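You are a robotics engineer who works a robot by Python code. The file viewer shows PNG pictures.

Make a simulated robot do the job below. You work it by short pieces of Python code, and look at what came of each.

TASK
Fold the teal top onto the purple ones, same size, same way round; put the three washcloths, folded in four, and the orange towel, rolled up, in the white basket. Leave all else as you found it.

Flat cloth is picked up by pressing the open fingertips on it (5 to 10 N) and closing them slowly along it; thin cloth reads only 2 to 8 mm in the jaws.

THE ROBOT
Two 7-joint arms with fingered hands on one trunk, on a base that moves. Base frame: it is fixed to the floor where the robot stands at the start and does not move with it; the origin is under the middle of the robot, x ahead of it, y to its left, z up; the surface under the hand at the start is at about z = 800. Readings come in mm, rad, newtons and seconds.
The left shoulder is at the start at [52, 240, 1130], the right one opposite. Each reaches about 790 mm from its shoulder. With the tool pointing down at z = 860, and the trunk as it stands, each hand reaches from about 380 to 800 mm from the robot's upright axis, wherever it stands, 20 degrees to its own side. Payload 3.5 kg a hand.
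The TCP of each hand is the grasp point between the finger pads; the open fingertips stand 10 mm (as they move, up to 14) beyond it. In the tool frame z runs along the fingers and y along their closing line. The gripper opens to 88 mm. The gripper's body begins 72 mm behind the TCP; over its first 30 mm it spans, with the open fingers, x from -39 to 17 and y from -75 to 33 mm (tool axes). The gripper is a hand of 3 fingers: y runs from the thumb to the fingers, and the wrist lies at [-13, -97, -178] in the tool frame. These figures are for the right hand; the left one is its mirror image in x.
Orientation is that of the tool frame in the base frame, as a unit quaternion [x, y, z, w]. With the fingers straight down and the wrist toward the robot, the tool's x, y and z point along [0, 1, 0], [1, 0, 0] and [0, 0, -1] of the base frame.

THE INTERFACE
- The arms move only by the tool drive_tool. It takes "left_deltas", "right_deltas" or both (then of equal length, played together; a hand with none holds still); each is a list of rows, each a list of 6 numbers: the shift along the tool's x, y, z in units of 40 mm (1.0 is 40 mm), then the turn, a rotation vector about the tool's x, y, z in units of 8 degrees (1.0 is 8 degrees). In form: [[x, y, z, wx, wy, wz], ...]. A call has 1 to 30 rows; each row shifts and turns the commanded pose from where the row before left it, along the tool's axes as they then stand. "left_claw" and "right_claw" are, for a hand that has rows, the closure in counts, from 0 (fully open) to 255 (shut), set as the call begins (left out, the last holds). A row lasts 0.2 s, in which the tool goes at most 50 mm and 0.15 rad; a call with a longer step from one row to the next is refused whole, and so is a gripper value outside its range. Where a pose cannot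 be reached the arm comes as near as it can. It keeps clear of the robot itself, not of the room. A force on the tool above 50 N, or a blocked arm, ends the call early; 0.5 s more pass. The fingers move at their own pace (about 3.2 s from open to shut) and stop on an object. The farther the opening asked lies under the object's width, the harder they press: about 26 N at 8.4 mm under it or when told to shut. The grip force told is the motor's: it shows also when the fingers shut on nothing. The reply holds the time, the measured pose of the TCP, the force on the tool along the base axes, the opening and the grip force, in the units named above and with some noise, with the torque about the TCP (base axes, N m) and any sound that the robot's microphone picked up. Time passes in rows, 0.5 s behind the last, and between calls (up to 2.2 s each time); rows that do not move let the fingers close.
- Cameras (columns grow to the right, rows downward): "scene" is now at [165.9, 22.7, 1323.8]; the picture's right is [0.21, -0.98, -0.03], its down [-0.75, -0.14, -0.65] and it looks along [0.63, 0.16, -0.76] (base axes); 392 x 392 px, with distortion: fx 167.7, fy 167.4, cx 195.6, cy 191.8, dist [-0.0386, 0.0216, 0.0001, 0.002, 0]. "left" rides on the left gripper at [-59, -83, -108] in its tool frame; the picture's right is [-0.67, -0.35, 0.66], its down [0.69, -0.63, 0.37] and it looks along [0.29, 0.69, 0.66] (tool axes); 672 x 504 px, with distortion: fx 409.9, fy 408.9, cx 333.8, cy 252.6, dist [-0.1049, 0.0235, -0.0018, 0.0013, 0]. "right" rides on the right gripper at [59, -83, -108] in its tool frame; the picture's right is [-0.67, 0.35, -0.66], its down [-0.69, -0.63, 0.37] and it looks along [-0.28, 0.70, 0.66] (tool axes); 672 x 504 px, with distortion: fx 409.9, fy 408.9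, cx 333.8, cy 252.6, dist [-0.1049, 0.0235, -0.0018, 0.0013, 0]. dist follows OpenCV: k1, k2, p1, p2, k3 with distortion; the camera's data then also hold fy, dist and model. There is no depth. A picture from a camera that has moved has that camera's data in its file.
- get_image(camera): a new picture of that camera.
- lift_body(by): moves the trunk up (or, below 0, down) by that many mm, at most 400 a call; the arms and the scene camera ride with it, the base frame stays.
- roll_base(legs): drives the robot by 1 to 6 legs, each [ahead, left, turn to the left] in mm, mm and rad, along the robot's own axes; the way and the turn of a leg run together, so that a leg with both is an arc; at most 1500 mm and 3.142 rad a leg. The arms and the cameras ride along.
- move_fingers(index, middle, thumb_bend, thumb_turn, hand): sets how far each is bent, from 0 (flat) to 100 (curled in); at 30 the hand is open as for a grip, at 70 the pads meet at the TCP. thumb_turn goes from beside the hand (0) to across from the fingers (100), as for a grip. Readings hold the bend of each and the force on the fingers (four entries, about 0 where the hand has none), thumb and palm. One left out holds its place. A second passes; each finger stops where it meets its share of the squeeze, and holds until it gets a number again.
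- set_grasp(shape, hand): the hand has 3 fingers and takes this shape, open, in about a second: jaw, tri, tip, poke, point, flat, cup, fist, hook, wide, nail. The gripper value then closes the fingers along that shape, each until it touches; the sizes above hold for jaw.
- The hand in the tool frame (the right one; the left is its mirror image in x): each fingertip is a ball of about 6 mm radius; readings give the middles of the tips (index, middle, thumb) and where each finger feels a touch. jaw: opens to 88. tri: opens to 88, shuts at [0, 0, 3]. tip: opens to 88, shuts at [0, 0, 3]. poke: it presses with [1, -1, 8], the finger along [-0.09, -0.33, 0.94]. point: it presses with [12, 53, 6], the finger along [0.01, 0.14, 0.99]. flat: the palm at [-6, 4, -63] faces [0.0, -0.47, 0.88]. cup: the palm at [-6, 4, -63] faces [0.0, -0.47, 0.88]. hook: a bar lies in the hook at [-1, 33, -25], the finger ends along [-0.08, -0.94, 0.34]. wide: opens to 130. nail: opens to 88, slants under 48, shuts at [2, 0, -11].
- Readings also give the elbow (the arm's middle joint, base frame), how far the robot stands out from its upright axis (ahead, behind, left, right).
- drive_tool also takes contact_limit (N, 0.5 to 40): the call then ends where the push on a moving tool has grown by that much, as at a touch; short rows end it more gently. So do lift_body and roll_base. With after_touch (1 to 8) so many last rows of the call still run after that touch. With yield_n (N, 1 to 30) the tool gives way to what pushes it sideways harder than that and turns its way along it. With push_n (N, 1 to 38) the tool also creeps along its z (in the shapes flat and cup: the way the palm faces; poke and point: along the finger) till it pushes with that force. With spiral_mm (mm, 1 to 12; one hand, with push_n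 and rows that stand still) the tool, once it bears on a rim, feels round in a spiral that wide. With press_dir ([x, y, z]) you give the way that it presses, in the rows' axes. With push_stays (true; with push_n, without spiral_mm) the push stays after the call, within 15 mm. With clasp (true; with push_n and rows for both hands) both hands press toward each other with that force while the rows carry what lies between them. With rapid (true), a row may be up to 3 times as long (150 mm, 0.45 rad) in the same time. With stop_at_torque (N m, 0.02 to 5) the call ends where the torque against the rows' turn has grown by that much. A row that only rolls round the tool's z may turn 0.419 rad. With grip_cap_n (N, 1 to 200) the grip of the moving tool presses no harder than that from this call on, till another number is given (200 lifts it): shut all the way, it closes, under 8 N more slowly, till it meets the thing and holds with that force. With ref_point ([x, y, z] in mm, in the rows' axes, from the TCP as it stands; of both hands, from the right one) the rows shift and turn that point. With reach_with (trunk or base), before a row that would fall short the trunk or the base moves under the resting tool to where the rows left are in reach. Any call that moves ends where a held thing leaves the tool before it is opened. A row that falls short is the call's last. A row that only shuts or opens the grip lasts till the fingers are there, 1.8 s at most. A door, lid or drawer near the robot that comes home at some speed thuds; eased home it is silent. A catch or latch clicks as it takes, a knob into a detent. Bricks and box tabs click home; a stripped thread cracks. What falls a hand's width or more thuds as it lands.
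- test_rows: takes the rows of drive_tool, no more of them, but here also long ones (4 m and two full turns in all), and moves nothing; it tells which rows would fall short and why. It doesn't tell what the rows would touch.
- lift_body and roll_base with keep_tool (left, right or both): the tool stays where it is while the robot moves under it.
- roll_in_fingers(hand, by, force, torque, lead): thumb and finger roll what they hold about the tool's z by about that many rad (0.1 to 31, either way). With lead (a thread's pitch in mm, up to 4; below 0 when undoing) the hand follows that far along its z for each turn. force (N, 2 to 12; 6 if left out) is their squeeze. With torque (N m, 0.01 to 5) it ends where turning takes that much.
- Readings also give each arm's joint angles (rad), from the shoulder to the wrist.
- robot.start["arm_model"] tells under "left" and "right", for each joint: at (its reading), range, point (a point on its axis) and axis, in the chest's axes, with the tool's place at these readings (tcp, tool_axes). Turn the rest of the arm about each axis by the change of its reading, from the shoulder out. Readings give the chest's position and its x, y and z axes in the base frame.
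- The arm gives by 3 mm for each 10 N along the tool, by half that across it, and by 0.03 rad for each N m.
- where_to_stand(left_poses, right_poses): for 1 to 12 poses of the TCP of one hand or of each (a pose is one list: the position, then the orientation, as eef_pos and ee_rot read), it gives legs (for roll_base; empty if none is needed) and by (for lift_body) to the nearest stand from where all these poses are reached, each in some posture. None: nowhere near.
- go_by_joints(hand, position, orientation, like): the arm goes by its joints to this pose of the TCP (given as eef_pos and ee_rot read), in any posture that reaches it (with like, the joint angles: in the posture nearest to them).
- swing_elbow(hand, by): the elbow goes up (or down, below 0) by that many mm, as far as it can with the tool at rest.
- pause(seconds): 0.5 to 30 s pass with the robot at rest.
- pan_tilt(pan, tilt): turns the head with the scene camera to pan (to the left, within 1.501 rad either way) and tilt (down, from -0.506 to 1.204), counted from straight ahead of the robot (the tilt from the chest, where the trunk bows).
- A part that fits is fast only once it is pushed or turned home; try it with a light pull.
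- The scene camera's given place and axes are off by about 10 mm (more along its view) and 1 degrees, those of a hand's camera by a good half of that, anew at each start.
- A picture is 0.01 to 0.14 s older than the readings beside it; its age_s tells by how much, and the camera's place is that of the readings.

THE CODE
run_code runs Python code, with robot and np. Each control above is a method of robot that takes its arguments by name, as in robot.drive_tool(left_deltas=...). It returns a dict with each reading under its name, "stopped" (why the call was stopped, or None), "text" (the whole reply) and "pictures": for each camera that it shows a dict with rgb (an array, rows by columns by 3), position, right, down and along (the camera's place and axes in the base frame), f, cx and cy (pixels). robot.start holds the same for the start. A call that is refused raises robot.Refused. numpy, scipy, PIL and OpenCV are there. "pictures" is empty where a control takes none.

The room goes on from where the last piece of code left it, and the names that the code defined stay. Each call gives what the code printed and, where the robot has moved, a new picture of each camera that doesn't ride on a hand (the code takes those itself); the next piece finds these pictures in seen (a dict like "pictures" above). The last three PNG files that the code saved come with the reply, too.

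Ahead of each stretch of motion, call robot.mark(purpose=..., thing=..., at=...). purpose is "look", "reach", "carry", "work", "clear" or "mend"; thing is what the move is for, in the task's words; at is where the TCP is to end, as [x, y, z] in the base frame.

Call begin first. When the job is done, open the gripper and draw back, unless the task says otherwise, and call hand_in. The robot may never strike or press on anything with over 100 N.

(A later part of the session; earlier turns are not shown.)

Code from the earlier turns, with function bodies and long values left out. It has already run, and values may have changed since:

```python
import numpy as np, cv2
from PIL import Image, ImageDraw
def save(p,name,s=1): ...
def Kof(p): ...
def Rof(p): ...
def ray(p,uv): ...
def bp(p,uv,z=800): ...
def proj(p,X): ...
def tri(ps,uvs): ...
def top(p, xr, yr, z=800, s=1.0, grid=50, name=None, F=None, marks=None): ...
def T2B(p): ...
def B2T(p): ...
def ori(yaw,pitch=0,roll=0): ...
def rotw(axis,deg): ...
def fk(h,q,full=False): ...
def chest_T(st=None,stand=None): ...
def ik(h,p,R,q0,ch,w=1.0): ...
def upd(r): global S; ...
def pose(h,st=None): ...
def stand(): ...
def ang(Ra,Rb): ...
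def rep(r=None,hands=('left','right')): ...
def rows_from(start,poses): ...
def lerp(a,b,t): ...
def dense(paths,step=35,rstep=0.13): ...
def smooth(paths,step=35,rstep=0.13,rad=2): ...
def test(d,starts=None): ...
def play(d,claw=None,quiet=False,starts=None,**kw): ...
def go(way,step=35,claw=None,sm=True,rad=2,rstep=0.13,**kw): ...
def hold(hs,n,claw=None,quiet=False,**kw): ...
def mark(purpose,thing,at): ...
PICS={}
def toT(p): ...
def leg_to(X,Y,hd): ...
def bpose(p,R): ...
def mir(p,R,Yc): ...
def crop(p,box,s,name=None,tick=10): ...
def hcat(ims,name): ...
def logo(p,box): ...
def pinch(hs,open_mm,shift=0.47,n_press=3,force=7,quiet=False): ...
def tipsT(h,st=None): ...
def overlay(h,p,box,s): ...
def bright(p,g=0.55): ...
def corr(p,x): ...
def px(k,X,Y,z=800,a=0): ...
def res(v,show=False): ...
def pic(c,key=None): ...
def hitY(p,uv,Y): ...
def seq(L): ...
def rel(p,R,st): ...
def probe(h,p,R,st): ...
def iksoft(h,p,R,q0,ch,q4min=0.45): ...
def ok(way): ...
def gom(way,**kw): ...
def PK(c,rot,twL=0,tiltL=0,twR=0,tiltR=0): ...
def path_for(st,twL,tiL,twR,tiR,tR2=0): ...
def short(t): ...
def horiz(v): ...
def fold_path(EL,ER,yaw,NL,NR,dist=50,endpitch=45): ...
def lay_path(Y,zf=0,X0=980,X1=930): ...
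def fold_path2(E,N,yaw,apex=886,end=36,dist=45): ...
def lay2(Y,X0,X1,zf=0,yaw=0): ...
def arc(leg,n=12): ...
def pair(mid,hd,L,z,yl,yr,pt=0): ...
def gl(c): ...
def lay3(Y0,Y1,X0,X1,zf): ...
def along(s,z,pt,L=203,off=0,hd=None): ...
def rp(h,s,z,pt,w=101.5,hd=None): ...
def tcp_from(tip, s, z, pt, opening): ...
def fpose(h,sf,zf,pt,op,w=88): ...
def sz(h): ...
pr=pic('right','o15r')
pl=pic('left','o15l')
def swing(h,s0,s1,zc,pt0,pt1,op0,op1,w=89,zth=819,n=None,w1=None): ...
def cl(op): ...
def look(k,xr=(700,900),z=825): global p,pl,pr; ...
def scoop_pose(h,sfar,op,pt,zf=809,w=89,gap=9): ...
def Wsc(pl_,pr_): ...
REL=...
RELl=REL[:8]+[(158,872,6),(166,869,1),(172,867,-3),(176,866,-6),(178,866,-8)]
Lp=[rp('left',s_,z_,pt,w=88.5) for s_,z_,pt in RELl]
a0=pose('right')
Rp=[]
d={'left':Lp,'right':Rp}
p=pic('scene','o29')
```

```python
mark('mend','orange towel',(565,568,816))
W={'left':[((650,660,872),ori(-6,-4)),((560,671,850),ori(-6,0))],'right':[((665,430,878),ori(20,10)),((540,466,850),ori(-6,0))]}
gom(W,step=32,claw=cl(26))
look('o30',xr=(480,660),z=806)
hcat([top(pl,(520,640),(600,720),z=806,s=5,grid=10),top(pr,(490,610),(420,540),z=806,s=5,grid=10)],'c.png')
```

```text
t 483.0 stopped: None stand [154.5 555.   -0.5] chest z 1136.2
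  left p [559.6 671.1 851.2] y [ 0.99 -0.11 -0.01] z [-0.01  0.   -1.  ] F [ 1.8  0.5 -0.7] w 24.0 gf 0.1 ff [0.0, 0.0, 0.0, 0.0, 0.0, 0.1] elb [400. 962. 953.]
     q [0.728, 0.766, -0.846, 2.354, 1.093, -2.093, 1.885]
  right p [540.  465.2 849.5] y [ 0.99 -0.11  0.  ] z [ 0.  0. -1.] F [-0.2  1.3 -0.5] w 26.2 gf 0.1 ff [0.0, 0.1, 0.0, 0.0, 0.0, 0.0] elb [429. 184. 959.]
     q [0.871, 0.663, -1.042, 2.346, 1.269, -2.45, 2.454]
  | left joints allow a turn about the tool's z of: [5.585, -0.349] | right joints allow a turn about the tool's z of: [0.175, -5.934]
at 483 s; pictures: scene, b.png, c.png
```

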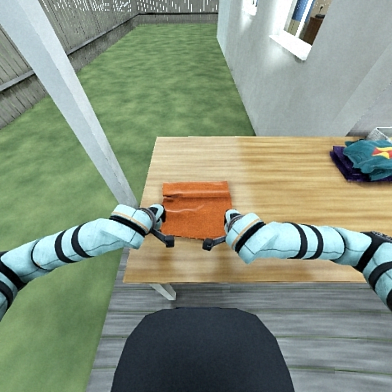

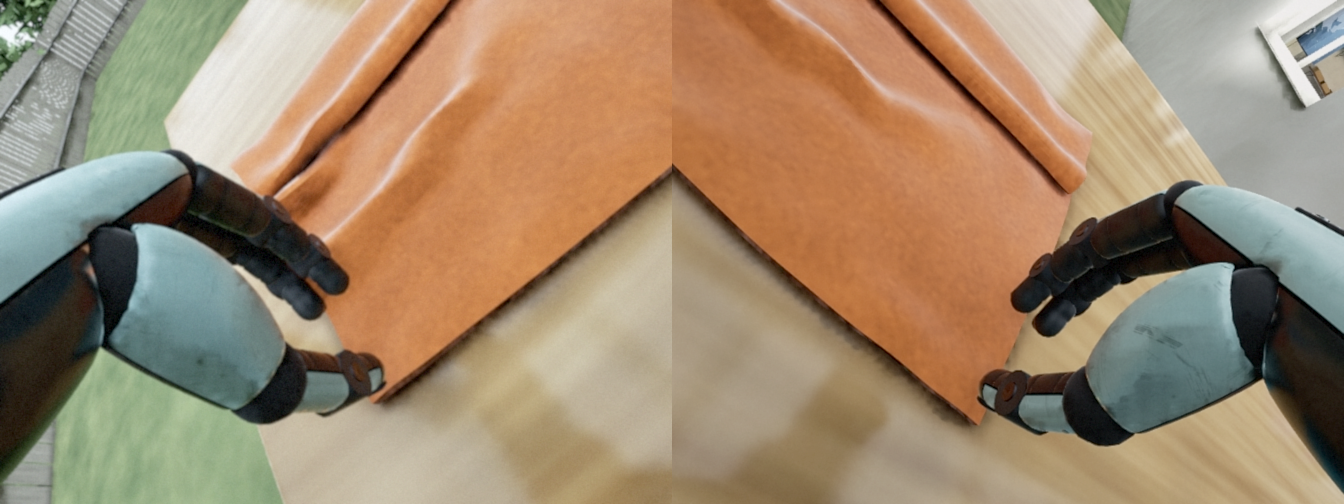

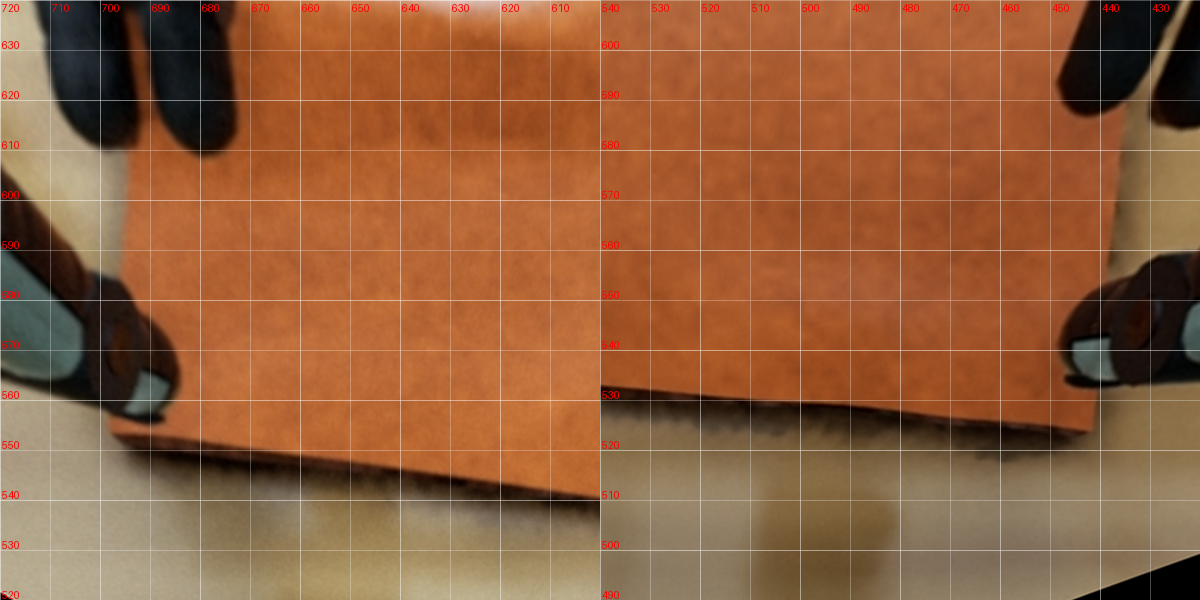

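```python
W={'left':[((575,670,830),ori(-6,0)),((578,670,815.5),ori(-6,0))],'right':[((551,464,830),ori(-6,0)),((553.6,464,815.5),ori(-6,0))]}
gom(W,step=16)
r=pinch(['left','right'],26,shift=0.45,force=7)
look('o31',xr=(480,660),z=806)
LL=np.linalg.norm(pose('left')[0]-pose('right')[0]);print(LL)
for X,z,pt in [(520,1200,10),(500,1200,5),(480,1200,0),(500,1200,0),(520,1200,0),(520,1230,15)]:
    W=seq([pair((600,565),86,206,900,-3,-3,0),pair((600,560),90,206,1050,0,0,0),pair((560,555),90,206,1160,0,0,pt/2),pair((X,555),90,206,z,0,0,pt)])
    W2=seq([pair((X+5,555),90,206,1155,0,0,pt/2),pair((X+45,555),90,206,1110,0,0,0),pair((X+140,555),90,206,1015,0,0,3),pair((X+320,555),90,206,850,0,0,8)])
    print(X,z,pt,short(test({h:W[h]+W2[h] for h in W})))
```

```text
t 484.3 stopped: None stand [154.5 554.9  -0.5] chest z 1136.2
  left p [578.  669.6 815.5] y [ 0.99 -0.11  0.  ] z [ 0.  0. -1.] F [-0.1  1.4 -0.4] w 24.0 gf 0.0 ff [0.0, 0.0, 0.0, 0.1, 0.0, 0.1] elb [391. 961. 944.]
     q [0.696, 0.752, -0.89, 2.238, 0.922, -1.902, 1.763]
  right p [553.7 464.9 815.5] y [ 0.99 -0.11  0.  ] z [ 0.  0. -1.] F [0.2 1.2 0.3] w 26.2 gf 0.1 ff [0.0, 0.0, 0.0, 0.0, 0.0, 0.0] elb [421. 180. 952.]
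     q [0.84, 0.672, -1.091, 2.248, 1.061, -2.232, 2.299]
  | left joints allow a turn about the tool's z of: [5.411, -0.698] | right joints allow a turn about the tool's z of: [0.349, -5.76]
t 485.3 stopped: None stand [154.5 554.9  -0.5] chest z 1136.4
  left p [577.8 669.8 812.7] y [ 0.99 -0.11  0.  ] z [ 0.  0. -1.] F [0.2 0.8 7.8] w 25.4 gf 0.1 ff [0.1, 0.0, 0.0, 0.0, 0.0, 0.0] elb [390. 961. 943.]
     q [0.689, 0.752, -0.895, 2.229, 0.902, -1.887, 1.754]
  right p [553.6 464.3 812.3] y [ 0.99 -0.11  0.  ] z [ 0. -0. -1.] F [0.4 1.4 6.9] w 26.2 gf 0.0 ff [0.1, 0.0, 0.0, 0.0, 0.0, 0.1] elb [420. 179. 952.]
     q [0.834, 0.674, -1.098, 2.241, 1.037, -2.21, 2.285]
  | left joints allow a turn about the tool's z of: [5.411, -1.047] | right joints allow a turn about the tool's z of: [0.349, -5.76]
t 487.4 stopped: None stand [154.5 555.   -0.5] chest z 1136.2
  left p [588.6 668.  813.1] y [ 0.99 -0.11  0.  ] z [ 0.  0. -1.] F [-2.3  1.   5.9] w 0.0 gf 25.8 ff [0.1, 0.0, 0.1, 0.1, 0.1, 0.1] elb [396. 957. 945.]
     q [0.712, 0.742, -0.887, 2.19, 0.913, -1.864, 1.73]
  right p [564.6 464.3 813.3] y [ 0.99 -0.11  0.  ] z [ 0.  0. -1.] F [-0.7  3.5  5.7] w 0.0 gf 26.0 ff [0.0, 0.0, 0.0, 0.0, 0.1, 0.0] elb [424. 179. 956.]
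     q [0.852, 0.679, -1.086, 2.21, 1.035, -2.168, 2.248]
  | left joints allow a turn about the tool's z of: [5.411, -1.047] | right joints allow a turn about the tool's z of: [0.349, -5.76]
   tips [[-4.9, 2.9, 4.2], [8.8, 1.3, 2.3], [0.6, -9.0, 1.7]]
   tips [[6.2, 2.6, 4.5], [-8.2, 1.9, 3.5], [-0.3, -8.3, 2.2]]
205.04823822700843
520 1200 10 OK
500 1200 5 OK
480 1200 0 OK
500 1200 0 OK
520 1200 0 OK
520 1230 15 OK
at 488 s; pictures: scene, b.png, c.png
```

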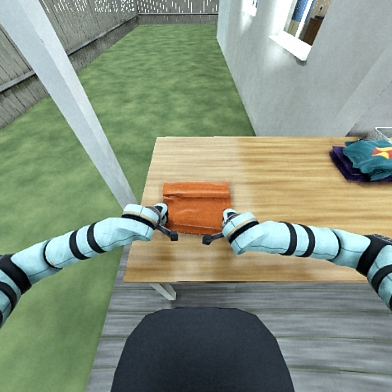

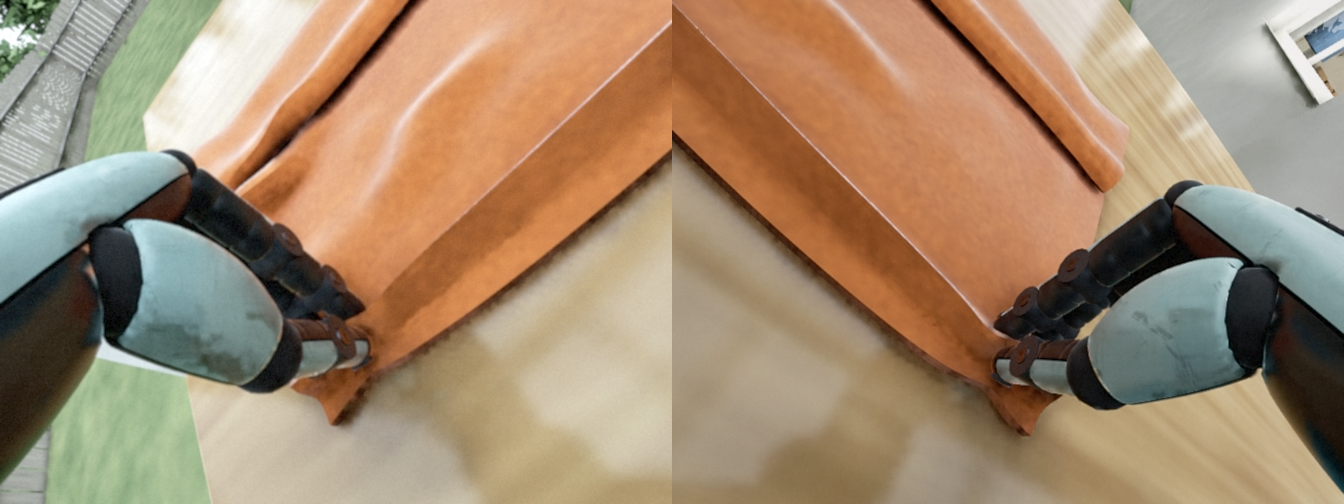

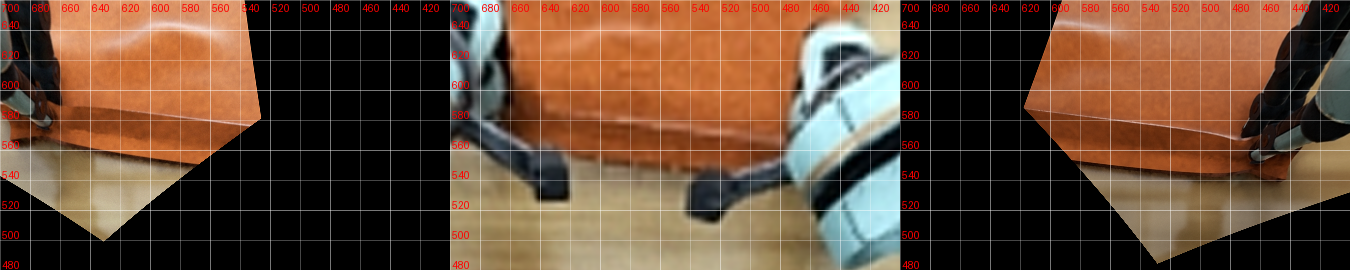

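```python
mark('mend','orange towel',(490,555,1205))
W=seq([pair((600,565),86,205,900,-3,-3,0),pair((605,560),90,205,1050,0,0,0),pair((565,555),90,205,1165,0,0,1),pair((490,555),90,205,1205,0,0,2)])
gom(W,step=28)
p=pic('scene','o32');pr=pic('right','o32r');pl=pic('left','o32l');save(p,'a.png',2)
hcat([Image.fromarray(np.asarray(bright(pl,.8)['rgb']).astype(np.uint8)),Image.fromarray(np.asarray(bright(pr,.8)['rgb']).astype(np.uint8))],'b.png')
```

```text
t 491.8 stopped: None stand [154.5 554.9  -0.5] chest z 1137.1
  left p [ 490.   657.6 1202. ] y [1.   0.01 0.03] z [ 0.03 -0.01 -1.  ] F [ 0.2 -2.8 -1.8] w 0.0 gf 25.9 ff [0.1, 0.0, 0.1, 0.1, 0.1, 0.0] elb [ 425.  950. 1324.]
     q [2.178, 1.164, -0.962, 2.307, 2.573, -2.248, 2.484]
  right p [ 491.9  450.4 1202.5] y [1.   0.   0.03] z [ 0.03  0.01 -1.  ] F [ 0.1  2.1 -0.8] w 0.0 gf 26.0 ff [0.0, 0.0, 0.1, 0.0, 0.0, 0.0] elb [ 425.  159. 1317.]
     q [2.138, 1.159, -0.925, 2.297, 2.569, -2.265, 2.461]
  | left joints allow a turn about the tool's z of: [1.745, -0.873] | right joints allow a turn about the tool's z of: [0.873, -1.745]
at 493 s; pictures: scene, a.png, b.png
```

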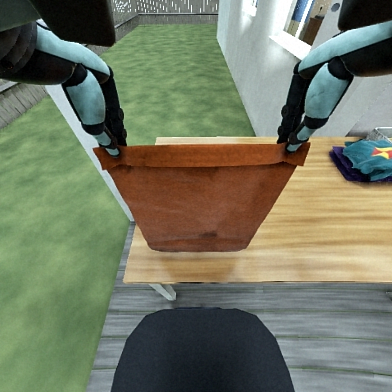

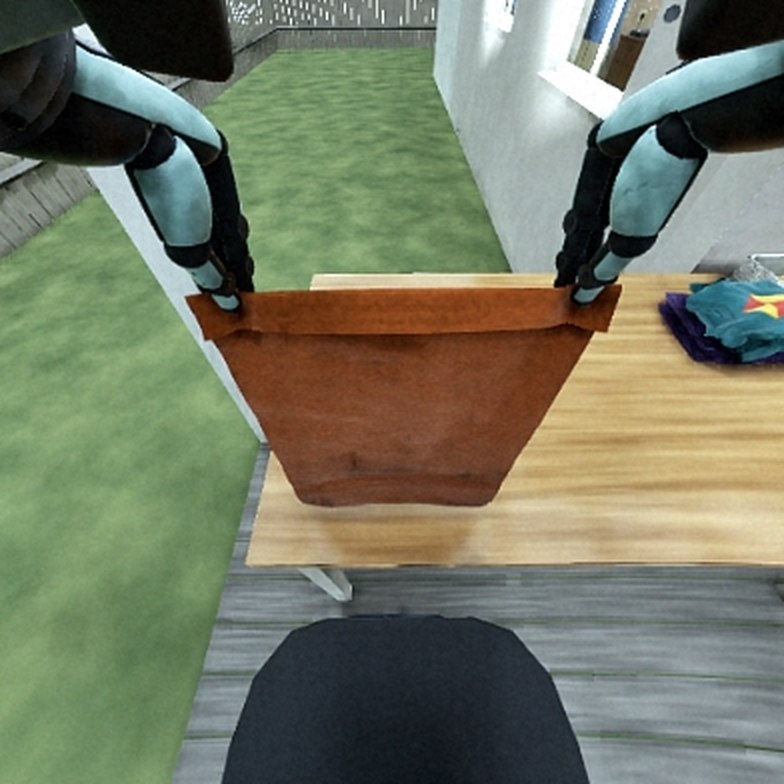

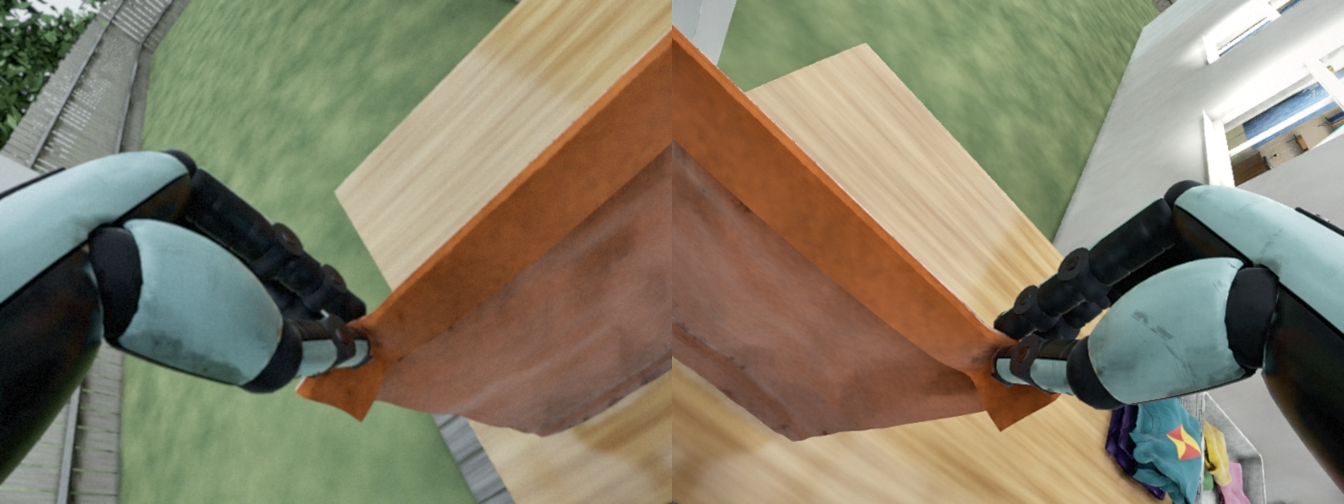

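```python
print(tri([p,pl],[(152,251),(543,436)]),tri([p,pr],[(244.5,251),(122,440)]))
hcat([crop(bright(pl,0.6),(440,300,672,470),3,tick=20),crop(bright(pr,0.6),(0,300,232,470),3,tick=20)],'b.png')
crop(bright(p,0.7),(130,210,270,270),8,name='a.png')
for uv in [(200,144),(200,166)]:
    a=bp(p,uv,1190);c=np.array(p['position']);t=(490-c[0])/(a[0]-c[0]);print(uv,np.round(c+t*(a-c)))
```

```text
(array([550.56131246, 738.4854942 , 640.16525591]), [0.97911605423053, 0.9791160542305877]) (array([516.71113818, 396.90341116, 737.4336379 ]), [5.5099183770601545, 5.509918377060279])
(200, 144) [ 490.  556. 1198.]
(200, 166) [ 490.  555. 1161.]
at 493 s; pictures: b.png, a.png
```

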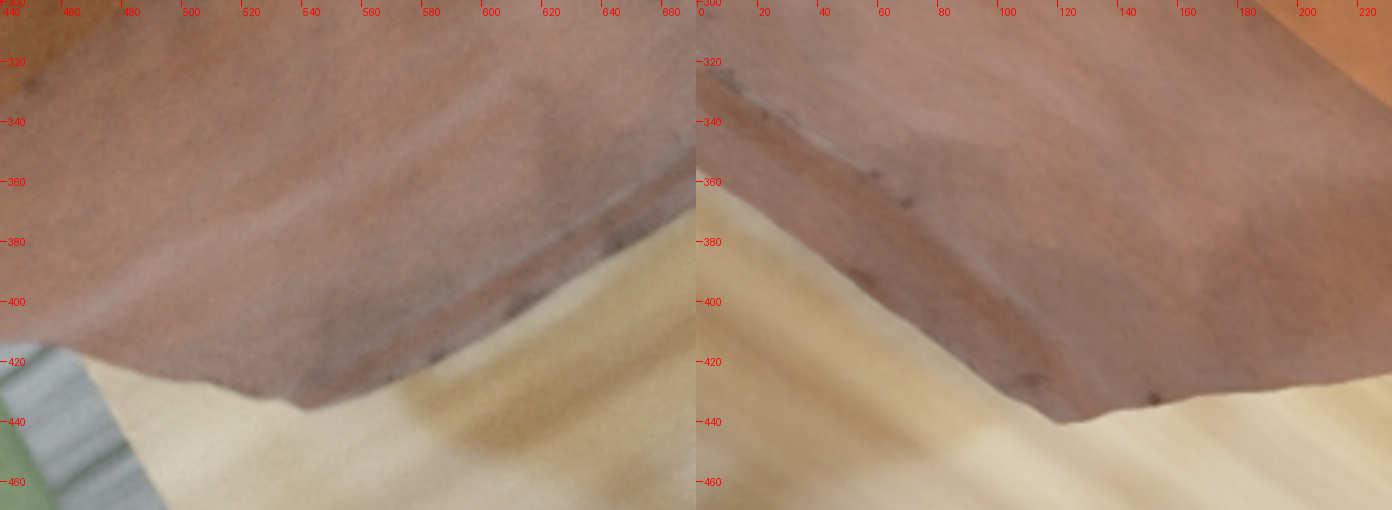

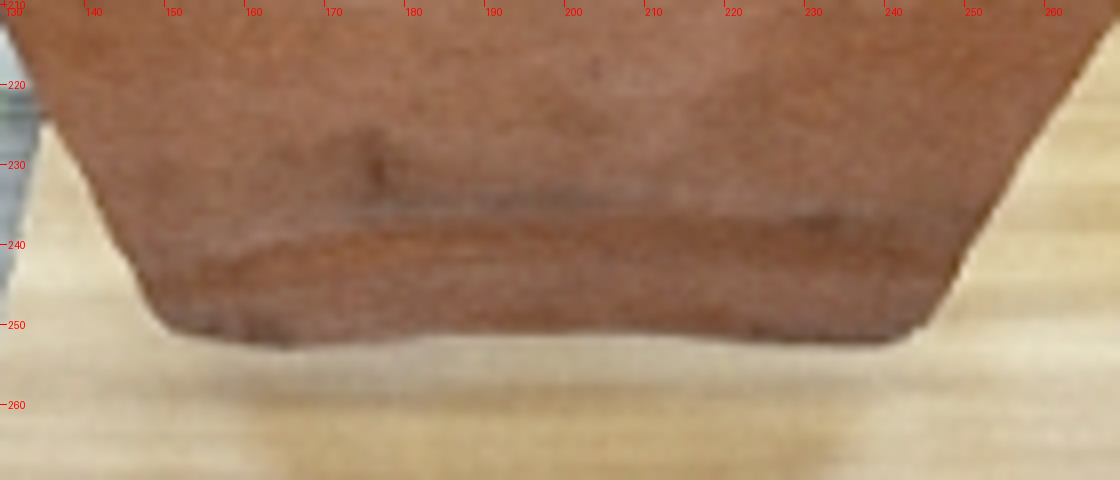

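```python
mark('work','orange towel',(800,555,850))
W=seq([pair((492,555),90,206,1172,0,0,2),pair((520,555),90,206,1148,0,0,2),pair((560,555),90,206,1112,0,0,3),pair((655,555),90,206,1022,0,0,5)])
gom(W,step=24)
p=pic('scene','o33')
top(p,(450,790),(385,725),z=806,s=2.5,grid=20,name='c.png')
```

```text
t 496.3 stopped: None stand [154.5 554.9  -0.5] chest z 1136.1
  left p [ 655.1  659.1 1023.2] y [ 1.   -0.    0.09] z [ 0.09  0.   -1.  ] F [-0.2 -2.2  0.4] w 0.0 gf 26.1 ff [0.0, 0.0, 0.0, 0.1, 0.0, 0.1] elb [ 492.  946. 1126.]
     q [1.405, 0.92, -0.913, 2.142, 1.599, -2.103, 2.079]
  right p [ 654.7  452.  1023. ] y [1.   0.   0.09] z [ 0.09 -0.   -1.  ] F [ 0.1  2.9 -0.9] w 0.0 gf 25.8 ff [0.1, 0.1, 0.0, 0.0, 0.0, 0.0] elb [ 489.  168. 1116.]
     q [1.381, 0.887, -0.88, 2.133, 1.593, -2.136, 2.07]
  | left joints allow a turn about the tool's z of: [2.443, -1.571] | right joints allow a turn about the tool's z of: [0.698, -2.443]
at 497 s; pictures: scene, c.png
```

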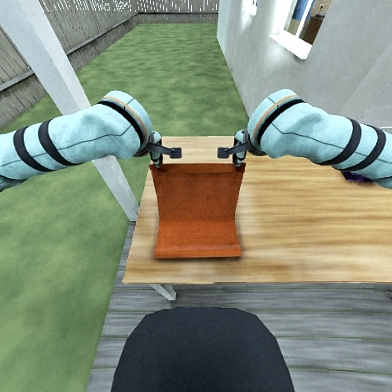

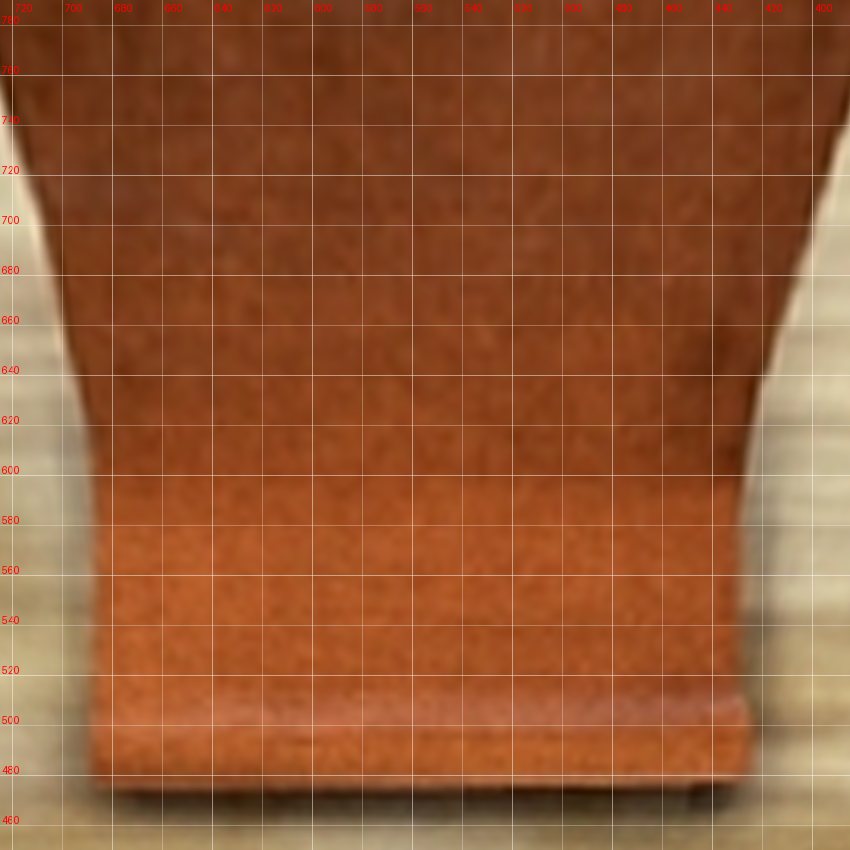

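```python
ims=[pic('scene') for _ in range(4)]
q=dict(ims[0]);q['rgb']=np.mean([np.asarray(i['rgb']).astype(float) for i in ims],0)
crop(bright(q,0.7),(145,225,255,272),11,name='a.png')
crop(bright(PICS['o7'],0.7),(145,210,255,257),11,name='b.png')
print(bp(q,(198,257.5),806),bp(q,(198,257.5),815))
```

```text
[473.31464185 555.35197363 806.        ] [470.65021869 555.48620601 815.        ]
at 497 s; pictures: a.png, b.png
```

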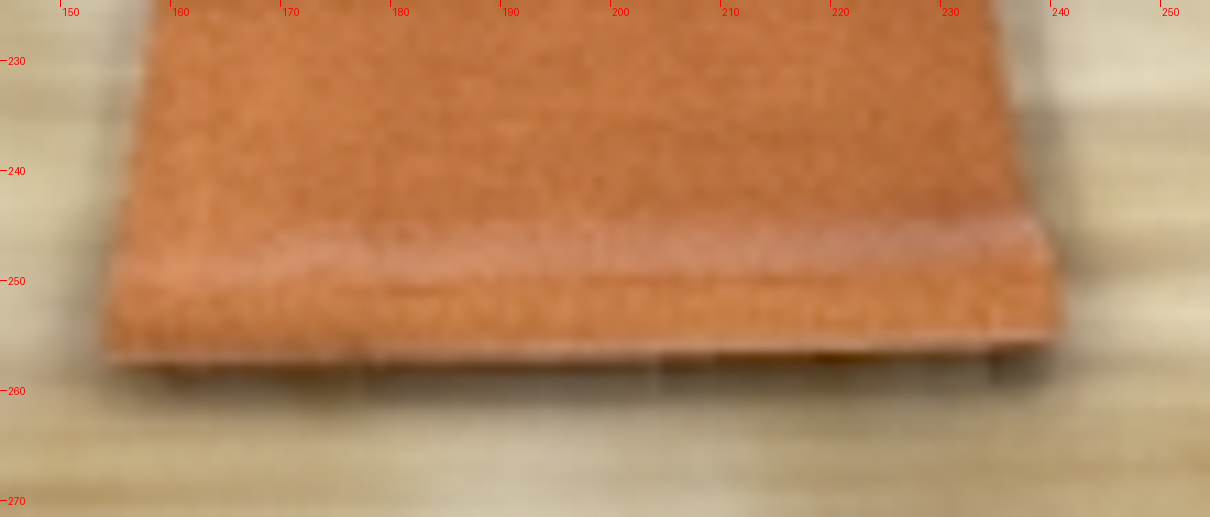

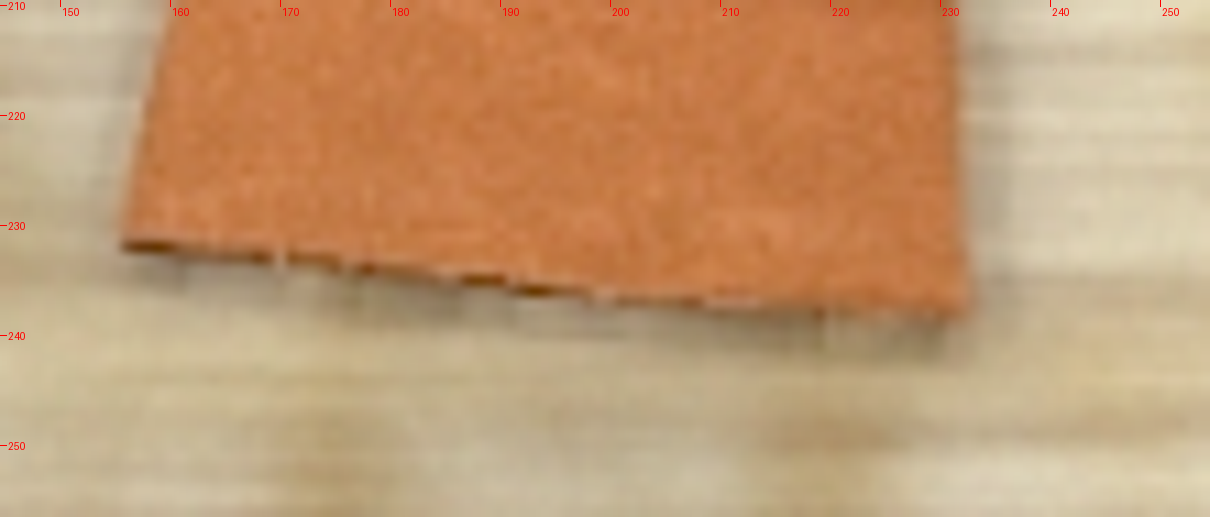

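```python
NC=np.array([472,556.5]);HD=0.5
W=seq([along(s_,z_,pt,L=206) for s_,z_,pt in [(235,955,6),(283,892,7),(303,866,8),(309,850,12),(308,839,16)]])
gom(W,step=20)
look('o34',xr=(700,860),z=807)
top(p,(450,850),(385,725),z=806,s=2.2,grid=20,name='a.png')
```

```text
t 500.2 stopped: None stand [154.5 554.9  -0.5] chest z 1136.0
  left p [780.2 662.1 839.5] y [0.96 0.01 0.28] z [ 0.28  0.   -0.96] F [-0.4 -1.4 -0.2] w 0.0 gf 26.0 ff [0.2, 0.1, 0.0, 0.0, 0.1, 0.0] elb [ 473.  911. 1004.]
     q [1.068, 0.672, -1.035, 1.611, 0.63, -1.381, 1.66]
  right p [781.3 456.4 838.8] y [0.96 0.01 0.27] z [ 0.27  0.   -0.96] F [ 0.9 -1.2 -0.4] w 0.0 gf 26.1 ff [0.1, 0.1, 0.0, 0.0, 0.0, 0.0] elb [469. 208. 997.]
     q [1.061, 0.63, -1.005, 1.581, 0.62, -1.36, 1.6]
  | left joints allow a turn about the tool's z of: [0.873, -1.745] | right joints allow a turn about the tool's z of: [1.745, -0.873]
at 500 s; pictures: scene, b.png, c.png, a.png
```

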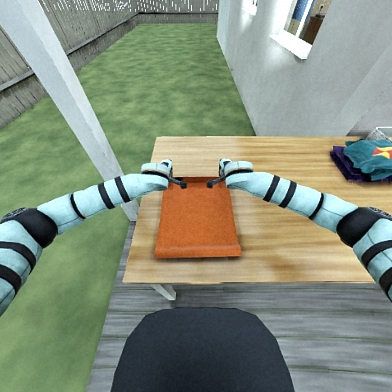

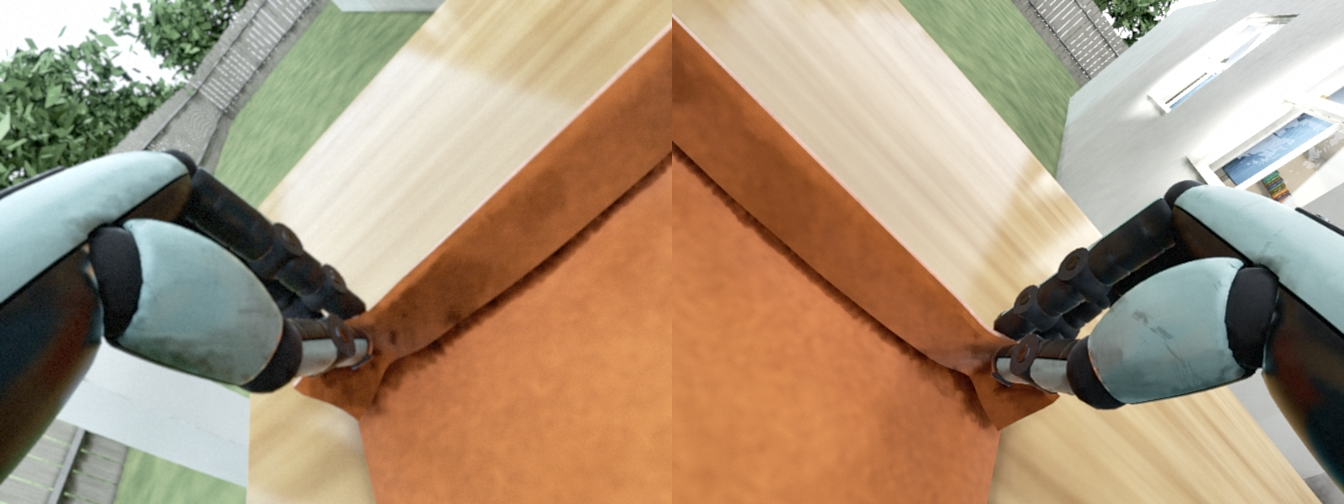

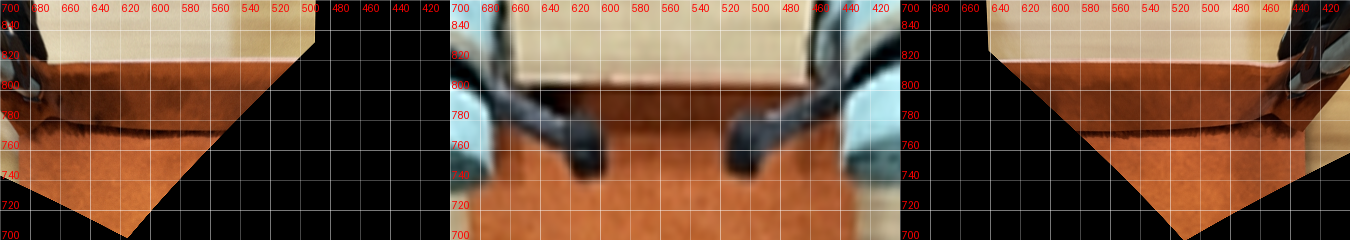

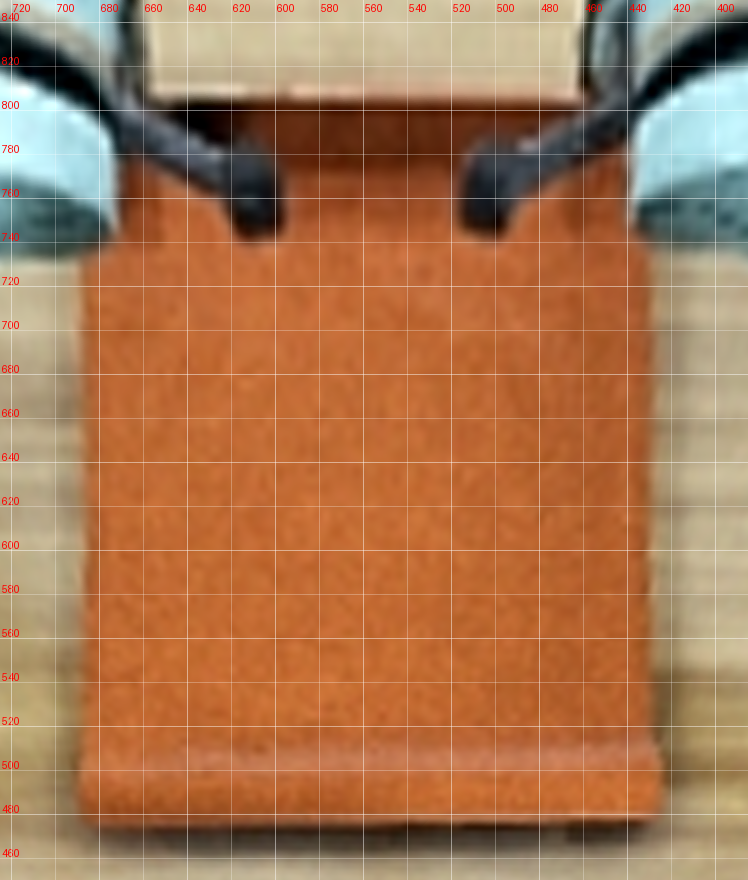

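```python
W=seq([along(s_,z_,pt,L=206) for s_,z_,pt in [(298,839,26),(288,836,36),(279,831,40),(278,826,34)]])
gom(W,step=8)
look('o35',xr=(700,860),z=807)
top(p,(700,840),(410,710),z=820,s=4,grid=10,name='a.png')
```

```text
t 502.2 stopped: None stand [154.5 554.9  -0.5] chest z 1136.9
  left p [749.8 661.7 826.5] y [0.83 0.01 0.56] z [ 0.56  0.01 -0.83] F [ 0.1 -0.4  0.3] w 0.0 gf 26.6 ff [0.0, 0.0, 0.1, 0.0, 0.0, 0.1] elb [435. 925. 961.]
     q [0.881, 0.67, -1.094, 1.754, 0.087, -1.393, 1.913]
  right p [751.1 456.3 826.3] y [0.83 0.   0.56] z [ 0.56  0.   -0.83] F [ 1.5 -1.5  0.2] w 0.0 gf 25.9 ff [0.1, 0.0, 0.0, 0.0, 0.0, 0.0] elb [430. 193. 954.]
     q [0.871, 0.632, -1.068, 1.728, 0.061, -1.354, 1.862]
  | left joints allow a turn about the tool's z of: [5.76, -1.745] | right joints allow a turn about the tool's z of: [1.745, -5.76]
at 502 s; pictures: scene, b.png, c.png, a.png
```

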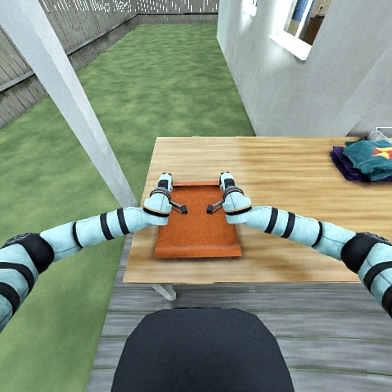

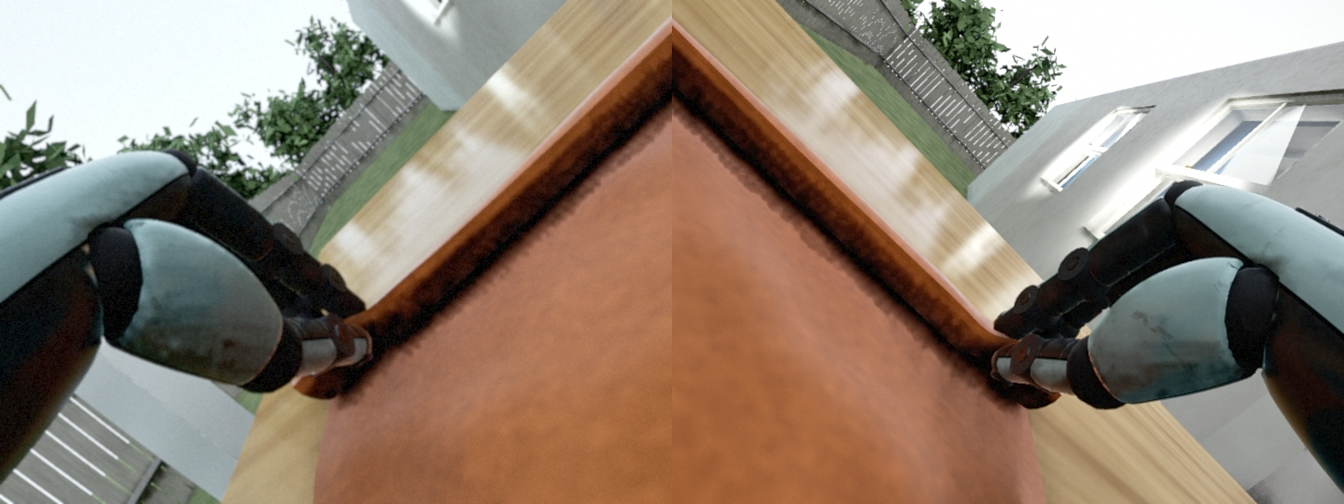

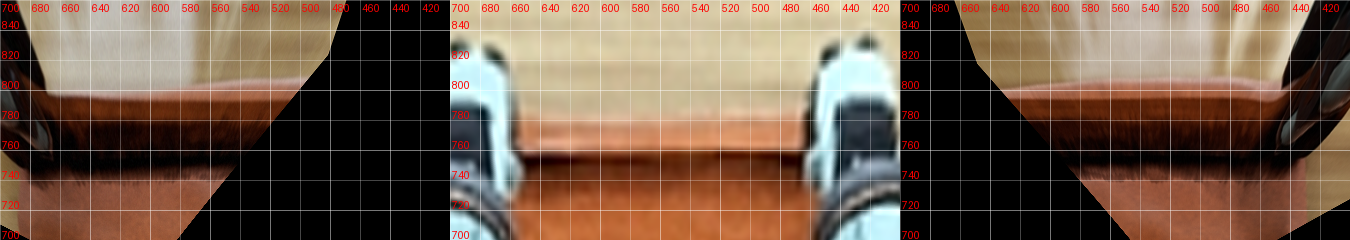

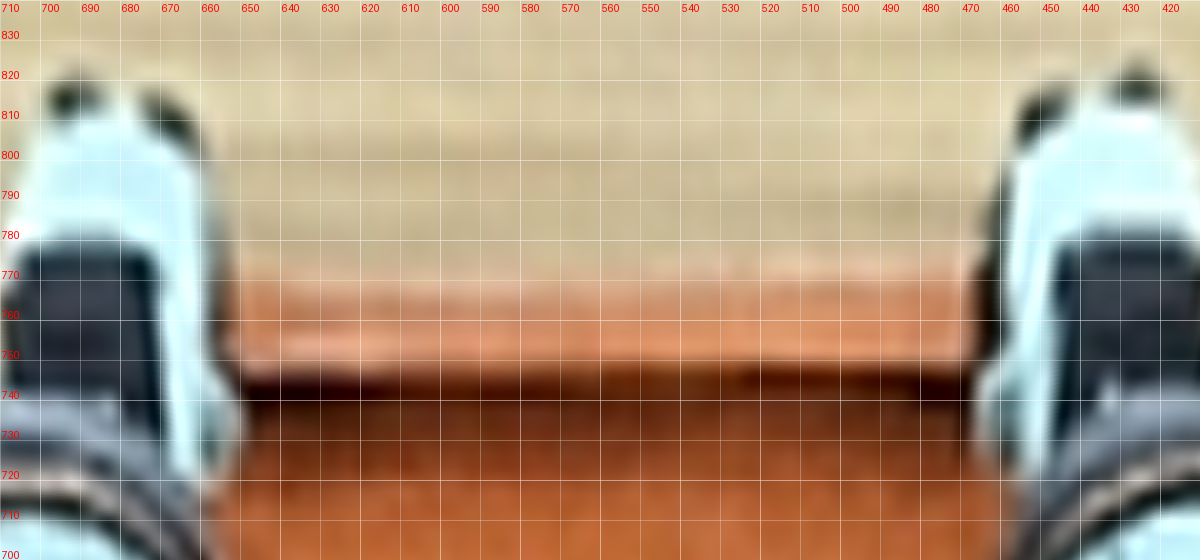

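```python
def relpath(th0,pt0,pt1,op1,TH,w0,w1,n):
    out=[]
    for i in range(1,n+1):
        op=min(op1,5.5*(i-0.3));t=np.clip((i-3)/(n-3),0,1);pt=pt0+(pt1-pt0)*t
        th=(np.interp(i,[q[0] for q in TH],[q[1] for q in TH]),np.interp(i,[q[0] for q in TH],[q[2] for q in TH]))
        s_,z_=tcp_from('t',*th,pt,op);out.append(along(s_,z_,pt,L=2*np.interp(i,[0,n*0.6,n],[w0,w0,w1])))
    return seq(out)
print(tipsT('left'),tipsT('right'))
mark('work','orange towel',(765,557,840))
d=relpath(None,34,-8,24,[(0,272,819),(2,270,820),(4,261,822),(6,256,830),(8,262,841),(11,275,843)],103,87,11)
assert ok(d)
play(d,claw=cl(24))
look('o36',xr=(700,860),z=815)
hcat([top(q,(710,820),(410,710),z=815,s=2.2,grid=10) for q in (pl,pr)],'c.png')
top(p,(700,840),(410,710),z=815,s=4,grid=10,name='a.png')
```

```text
[[754.92143904 656.76159512 824.99295608]
 [753.1509912  670.7455452  824.75917297]
 [745.16729287 661.6769725  819.54174543]] [[755.79173123 462.54889728 824.03638715]
 [754.72119771 448.14351823 824.47114275]
 [745.51287832 455.99858101 819.81874092]]
t 504.9 stopped: None stand [154.5 554.9  -0.5] chest z 1136.6
  left p [764.3 646.2 842.8] y [ 0.99  0.01 -0.14] z [-0.14  0.   -0.99] F [ 0.4 -0.4 -0.2] w 25.9 gf 0.1 ff [0.0, 0.0, 0.0, 0.0, 0.0, 0.1] elb [ 498.  873. 1026.]
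     q [1.192, 0.565, -0.935, 1.382, 1.203, -1.62, 1.457]
  right p [766.7 472.3 842.9] y [ 0.99  0.01 -0.14] z [-0.14 -0.   -0.99] F [-1.4  1.2 -0.5] w 25.9 gf 0.0 ff [0.0, 0.1, 0.1, 0.0, 0.0, 0.0] elb [ 496.  248. 1022.]
     q [1.194, 0.518, -0.908, 1.342, 1.185, -1.616, 1.408]
  | left joints allow a turn about the tool's z of: [1.571, -1.222] | right joints allow a turn about the tool's z of: [1.222, -1.396]
at 505 s; pictures: scene, b.png, c.png, a.png
```

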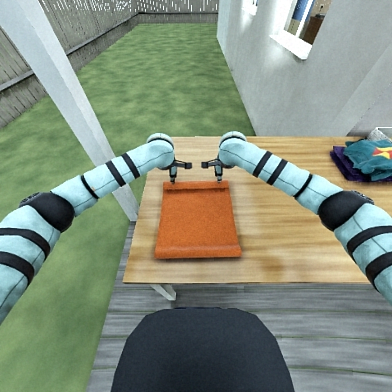

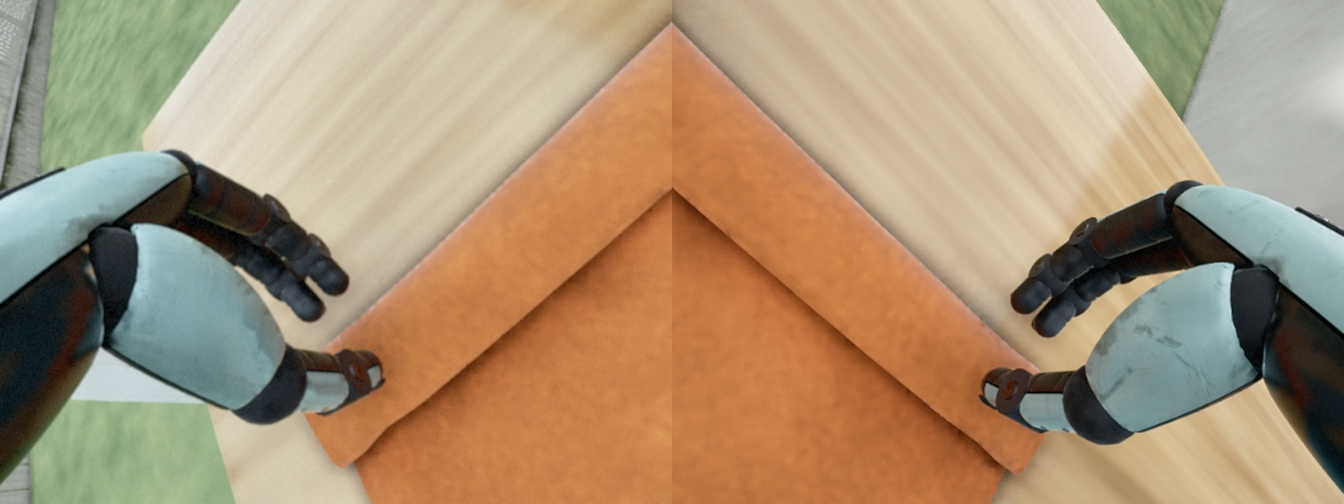

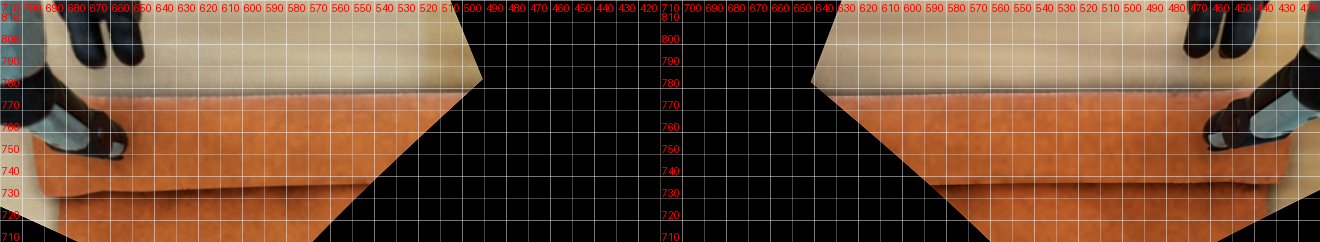

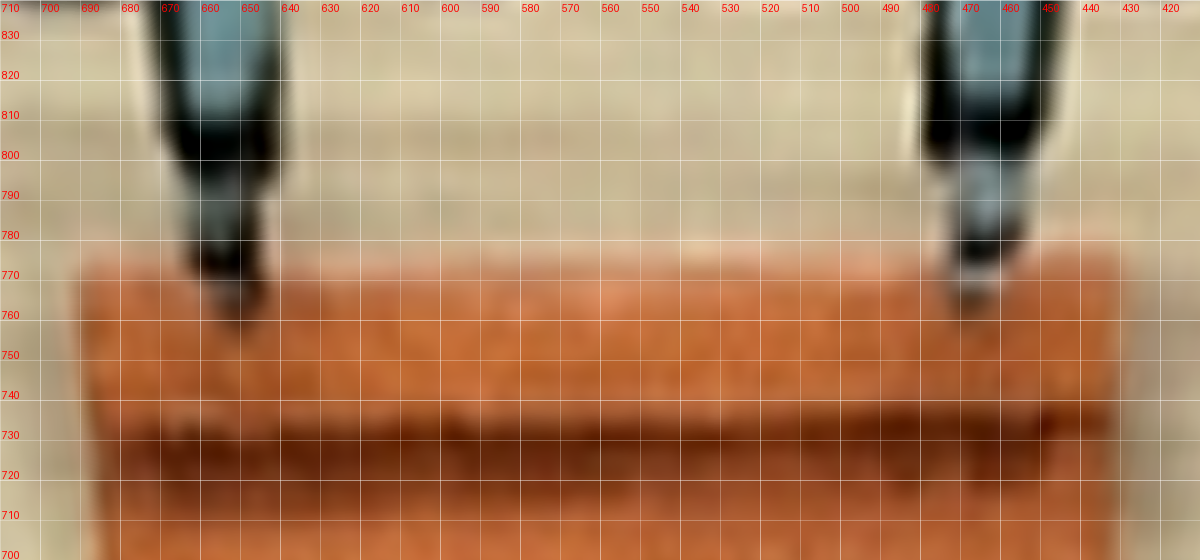

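```python
mark('work','orange towel',(756,557,816))
SF={'left':310.5,'right':312}
gom({h:[fpose(h,SF[h],824,-7,26,w=87),fpose(h,SF[h],812.5,-7,26,w=87)] for h in SF},step=8)
print(tipsT('left'),tipsT('right'))
r=pinch(['left','right'],26,shift=-0.42,n_press=3,force=7)
look('o37',xr=(700,860),z=815);print(tipsT('left'),tipsT('right'),sz('left'),sz('right'))
hcat([top(q,(700,810),(410,710),z=815,s=2.2,grid=10) for q in (pl,pr)],'c.png')
```

```text
t 506.3 stopped: None stand [154.5 554.9  -0.5] chest z 1136.7
  left p [763.6 646.4 818.5] y [ 0.99  0.01 -0.12] z [-0.12 -0.01 -0.99] F [0.6 0.4 1.8] w 25.9 gf 0.0 ff [0.0, 0.0, 0.0, 0.0, 0.0, 0.1] elb [ 493.  873. 1013.]
     q [1.15, 0.553, -0.951, 1.368, 1.122, -1.543, 1.442]
  right p [766.  471.2 818.3] y [ 0.99  0.01 -0.12] z [-0.12 -0.   -0.99] F [-0.7  1.6  0. ] w 25.9 gf 0.1 ff [0.1, 0.0, 0.0, 0.0, 0.0, 0.0] elb [ 490.  249. 1009.]
     q [1.154, 0.506, -0.929, 1.325, 1.105, -1.543, 1.393]
  | left joints allow a turn about the tool's z of: [1.571, -1.222] | right joints allow a turn about the tool's z of: [1.222, -1.396]
[[780.94113702 641.42588257 812.85500185]
 [780.65004273 656.82490216 813.01456319]
 [744.60226788 646.07559123 819.12850159]] [[782.56608218 476.39388402 812.92991887]
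 [784.49173664 462.81264435 812.72550754]
 [747.29491003 471.03942576 818.99656468]]
t 507.4 stopped: None stand [154.5 554.9  -0.5] chest z 1136.9
  left p [762.9 646.1 816. ] y [ 0.99  0.01 -0.12] z [-0.12 -0.01 -0.99] F [ 1.1 -0.2  4. ] w 23.2 gf 0.0 ff [0.0, 0.1, 0.0, 0.0, 0.0, 0.0] elb [ 492.  872. 1011.]
     q [1.147, 0.548, -0.953, 1.36, 1.115, -1.534, 1.436]
  right p [764.8 472.  813.5] y [ 0.99  0.01 -0.12] z [-0.12  0.   -0.99] F [-1.3  1.2  6.7] w 24.3 gf 3.8 ff [0.0, 0.0, 0.0, 0.0, 0.0, 0.0] elb [ 489.  251. 1007.]
     q [1.148, 0.499, -0.932, 1.312, 1.094, -1.527, 1.386]
  | left joints allow a turn about the tool's z of: [1.571, -1.222] | right joints allow a turn about the tool's z of: [1.222, -1.396]
t 509.5 stopped: None stand [154.5 555.   -0.5] chest z 1136.9
  left p [751.3 646.2 816.2] y [ 0.99  0.01 -0.12] z [-0.12 -0.01 -0.99] F [ 0.5 -2.   9.2] w 0.0 gf 25.6 ff [0.0, 0.0, 0.1, 0.0, 0.0, 0.0] elb [ 489.  878. 1008.]
     q [1.127, 0.565, -0.955, 1.419, 1.115, -1.564, 1.477]
  right p [753.6 473.3 813.7] y [ 0.99  0.01 -0.12] z [-0.12  0.   -0.99] F [1.9 4.1 7.2] w 6.5 gf 25.7 ff [0.1, 0.0, 0.0, 0.0, 0.0, 0.0] elb [ 486.  244. 1003.]
     q [1.127, 0.515, -0.934, 1.374, 1.089, -1.553, 1.424]
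  | left joints allow a turn about the tool's z of: [1.571, -1.396] | right joints allow a turn about the tool's z of: [1.222, -1.571]
   tips [[-5.0, 2.4, 2.9], [7.4, 1.6, 2.9], [-1.3, -12.3, 2.9]]
   tips [[4.7, 9.9, 3.4], [-9.5, 6.5, 1.8], [1.1, -2.5, -0.4]]
[[753.34951619 641.18501455 813.06856219]
 [752.43953745 653.57742678 813.07615831]
 [738.72183051 644.76106654 814.80714314]] [[762.97756702 478.10466522 809.16749731]
 [759.95506414 463.86067239 811.09963209]
 [751.15947736 474.34646249 814.39900465]] (280.0, 87.2, 816.2) (280.9, -85.7, 813.7)
at 509 s; pictures: scene, b.png, c.png
```

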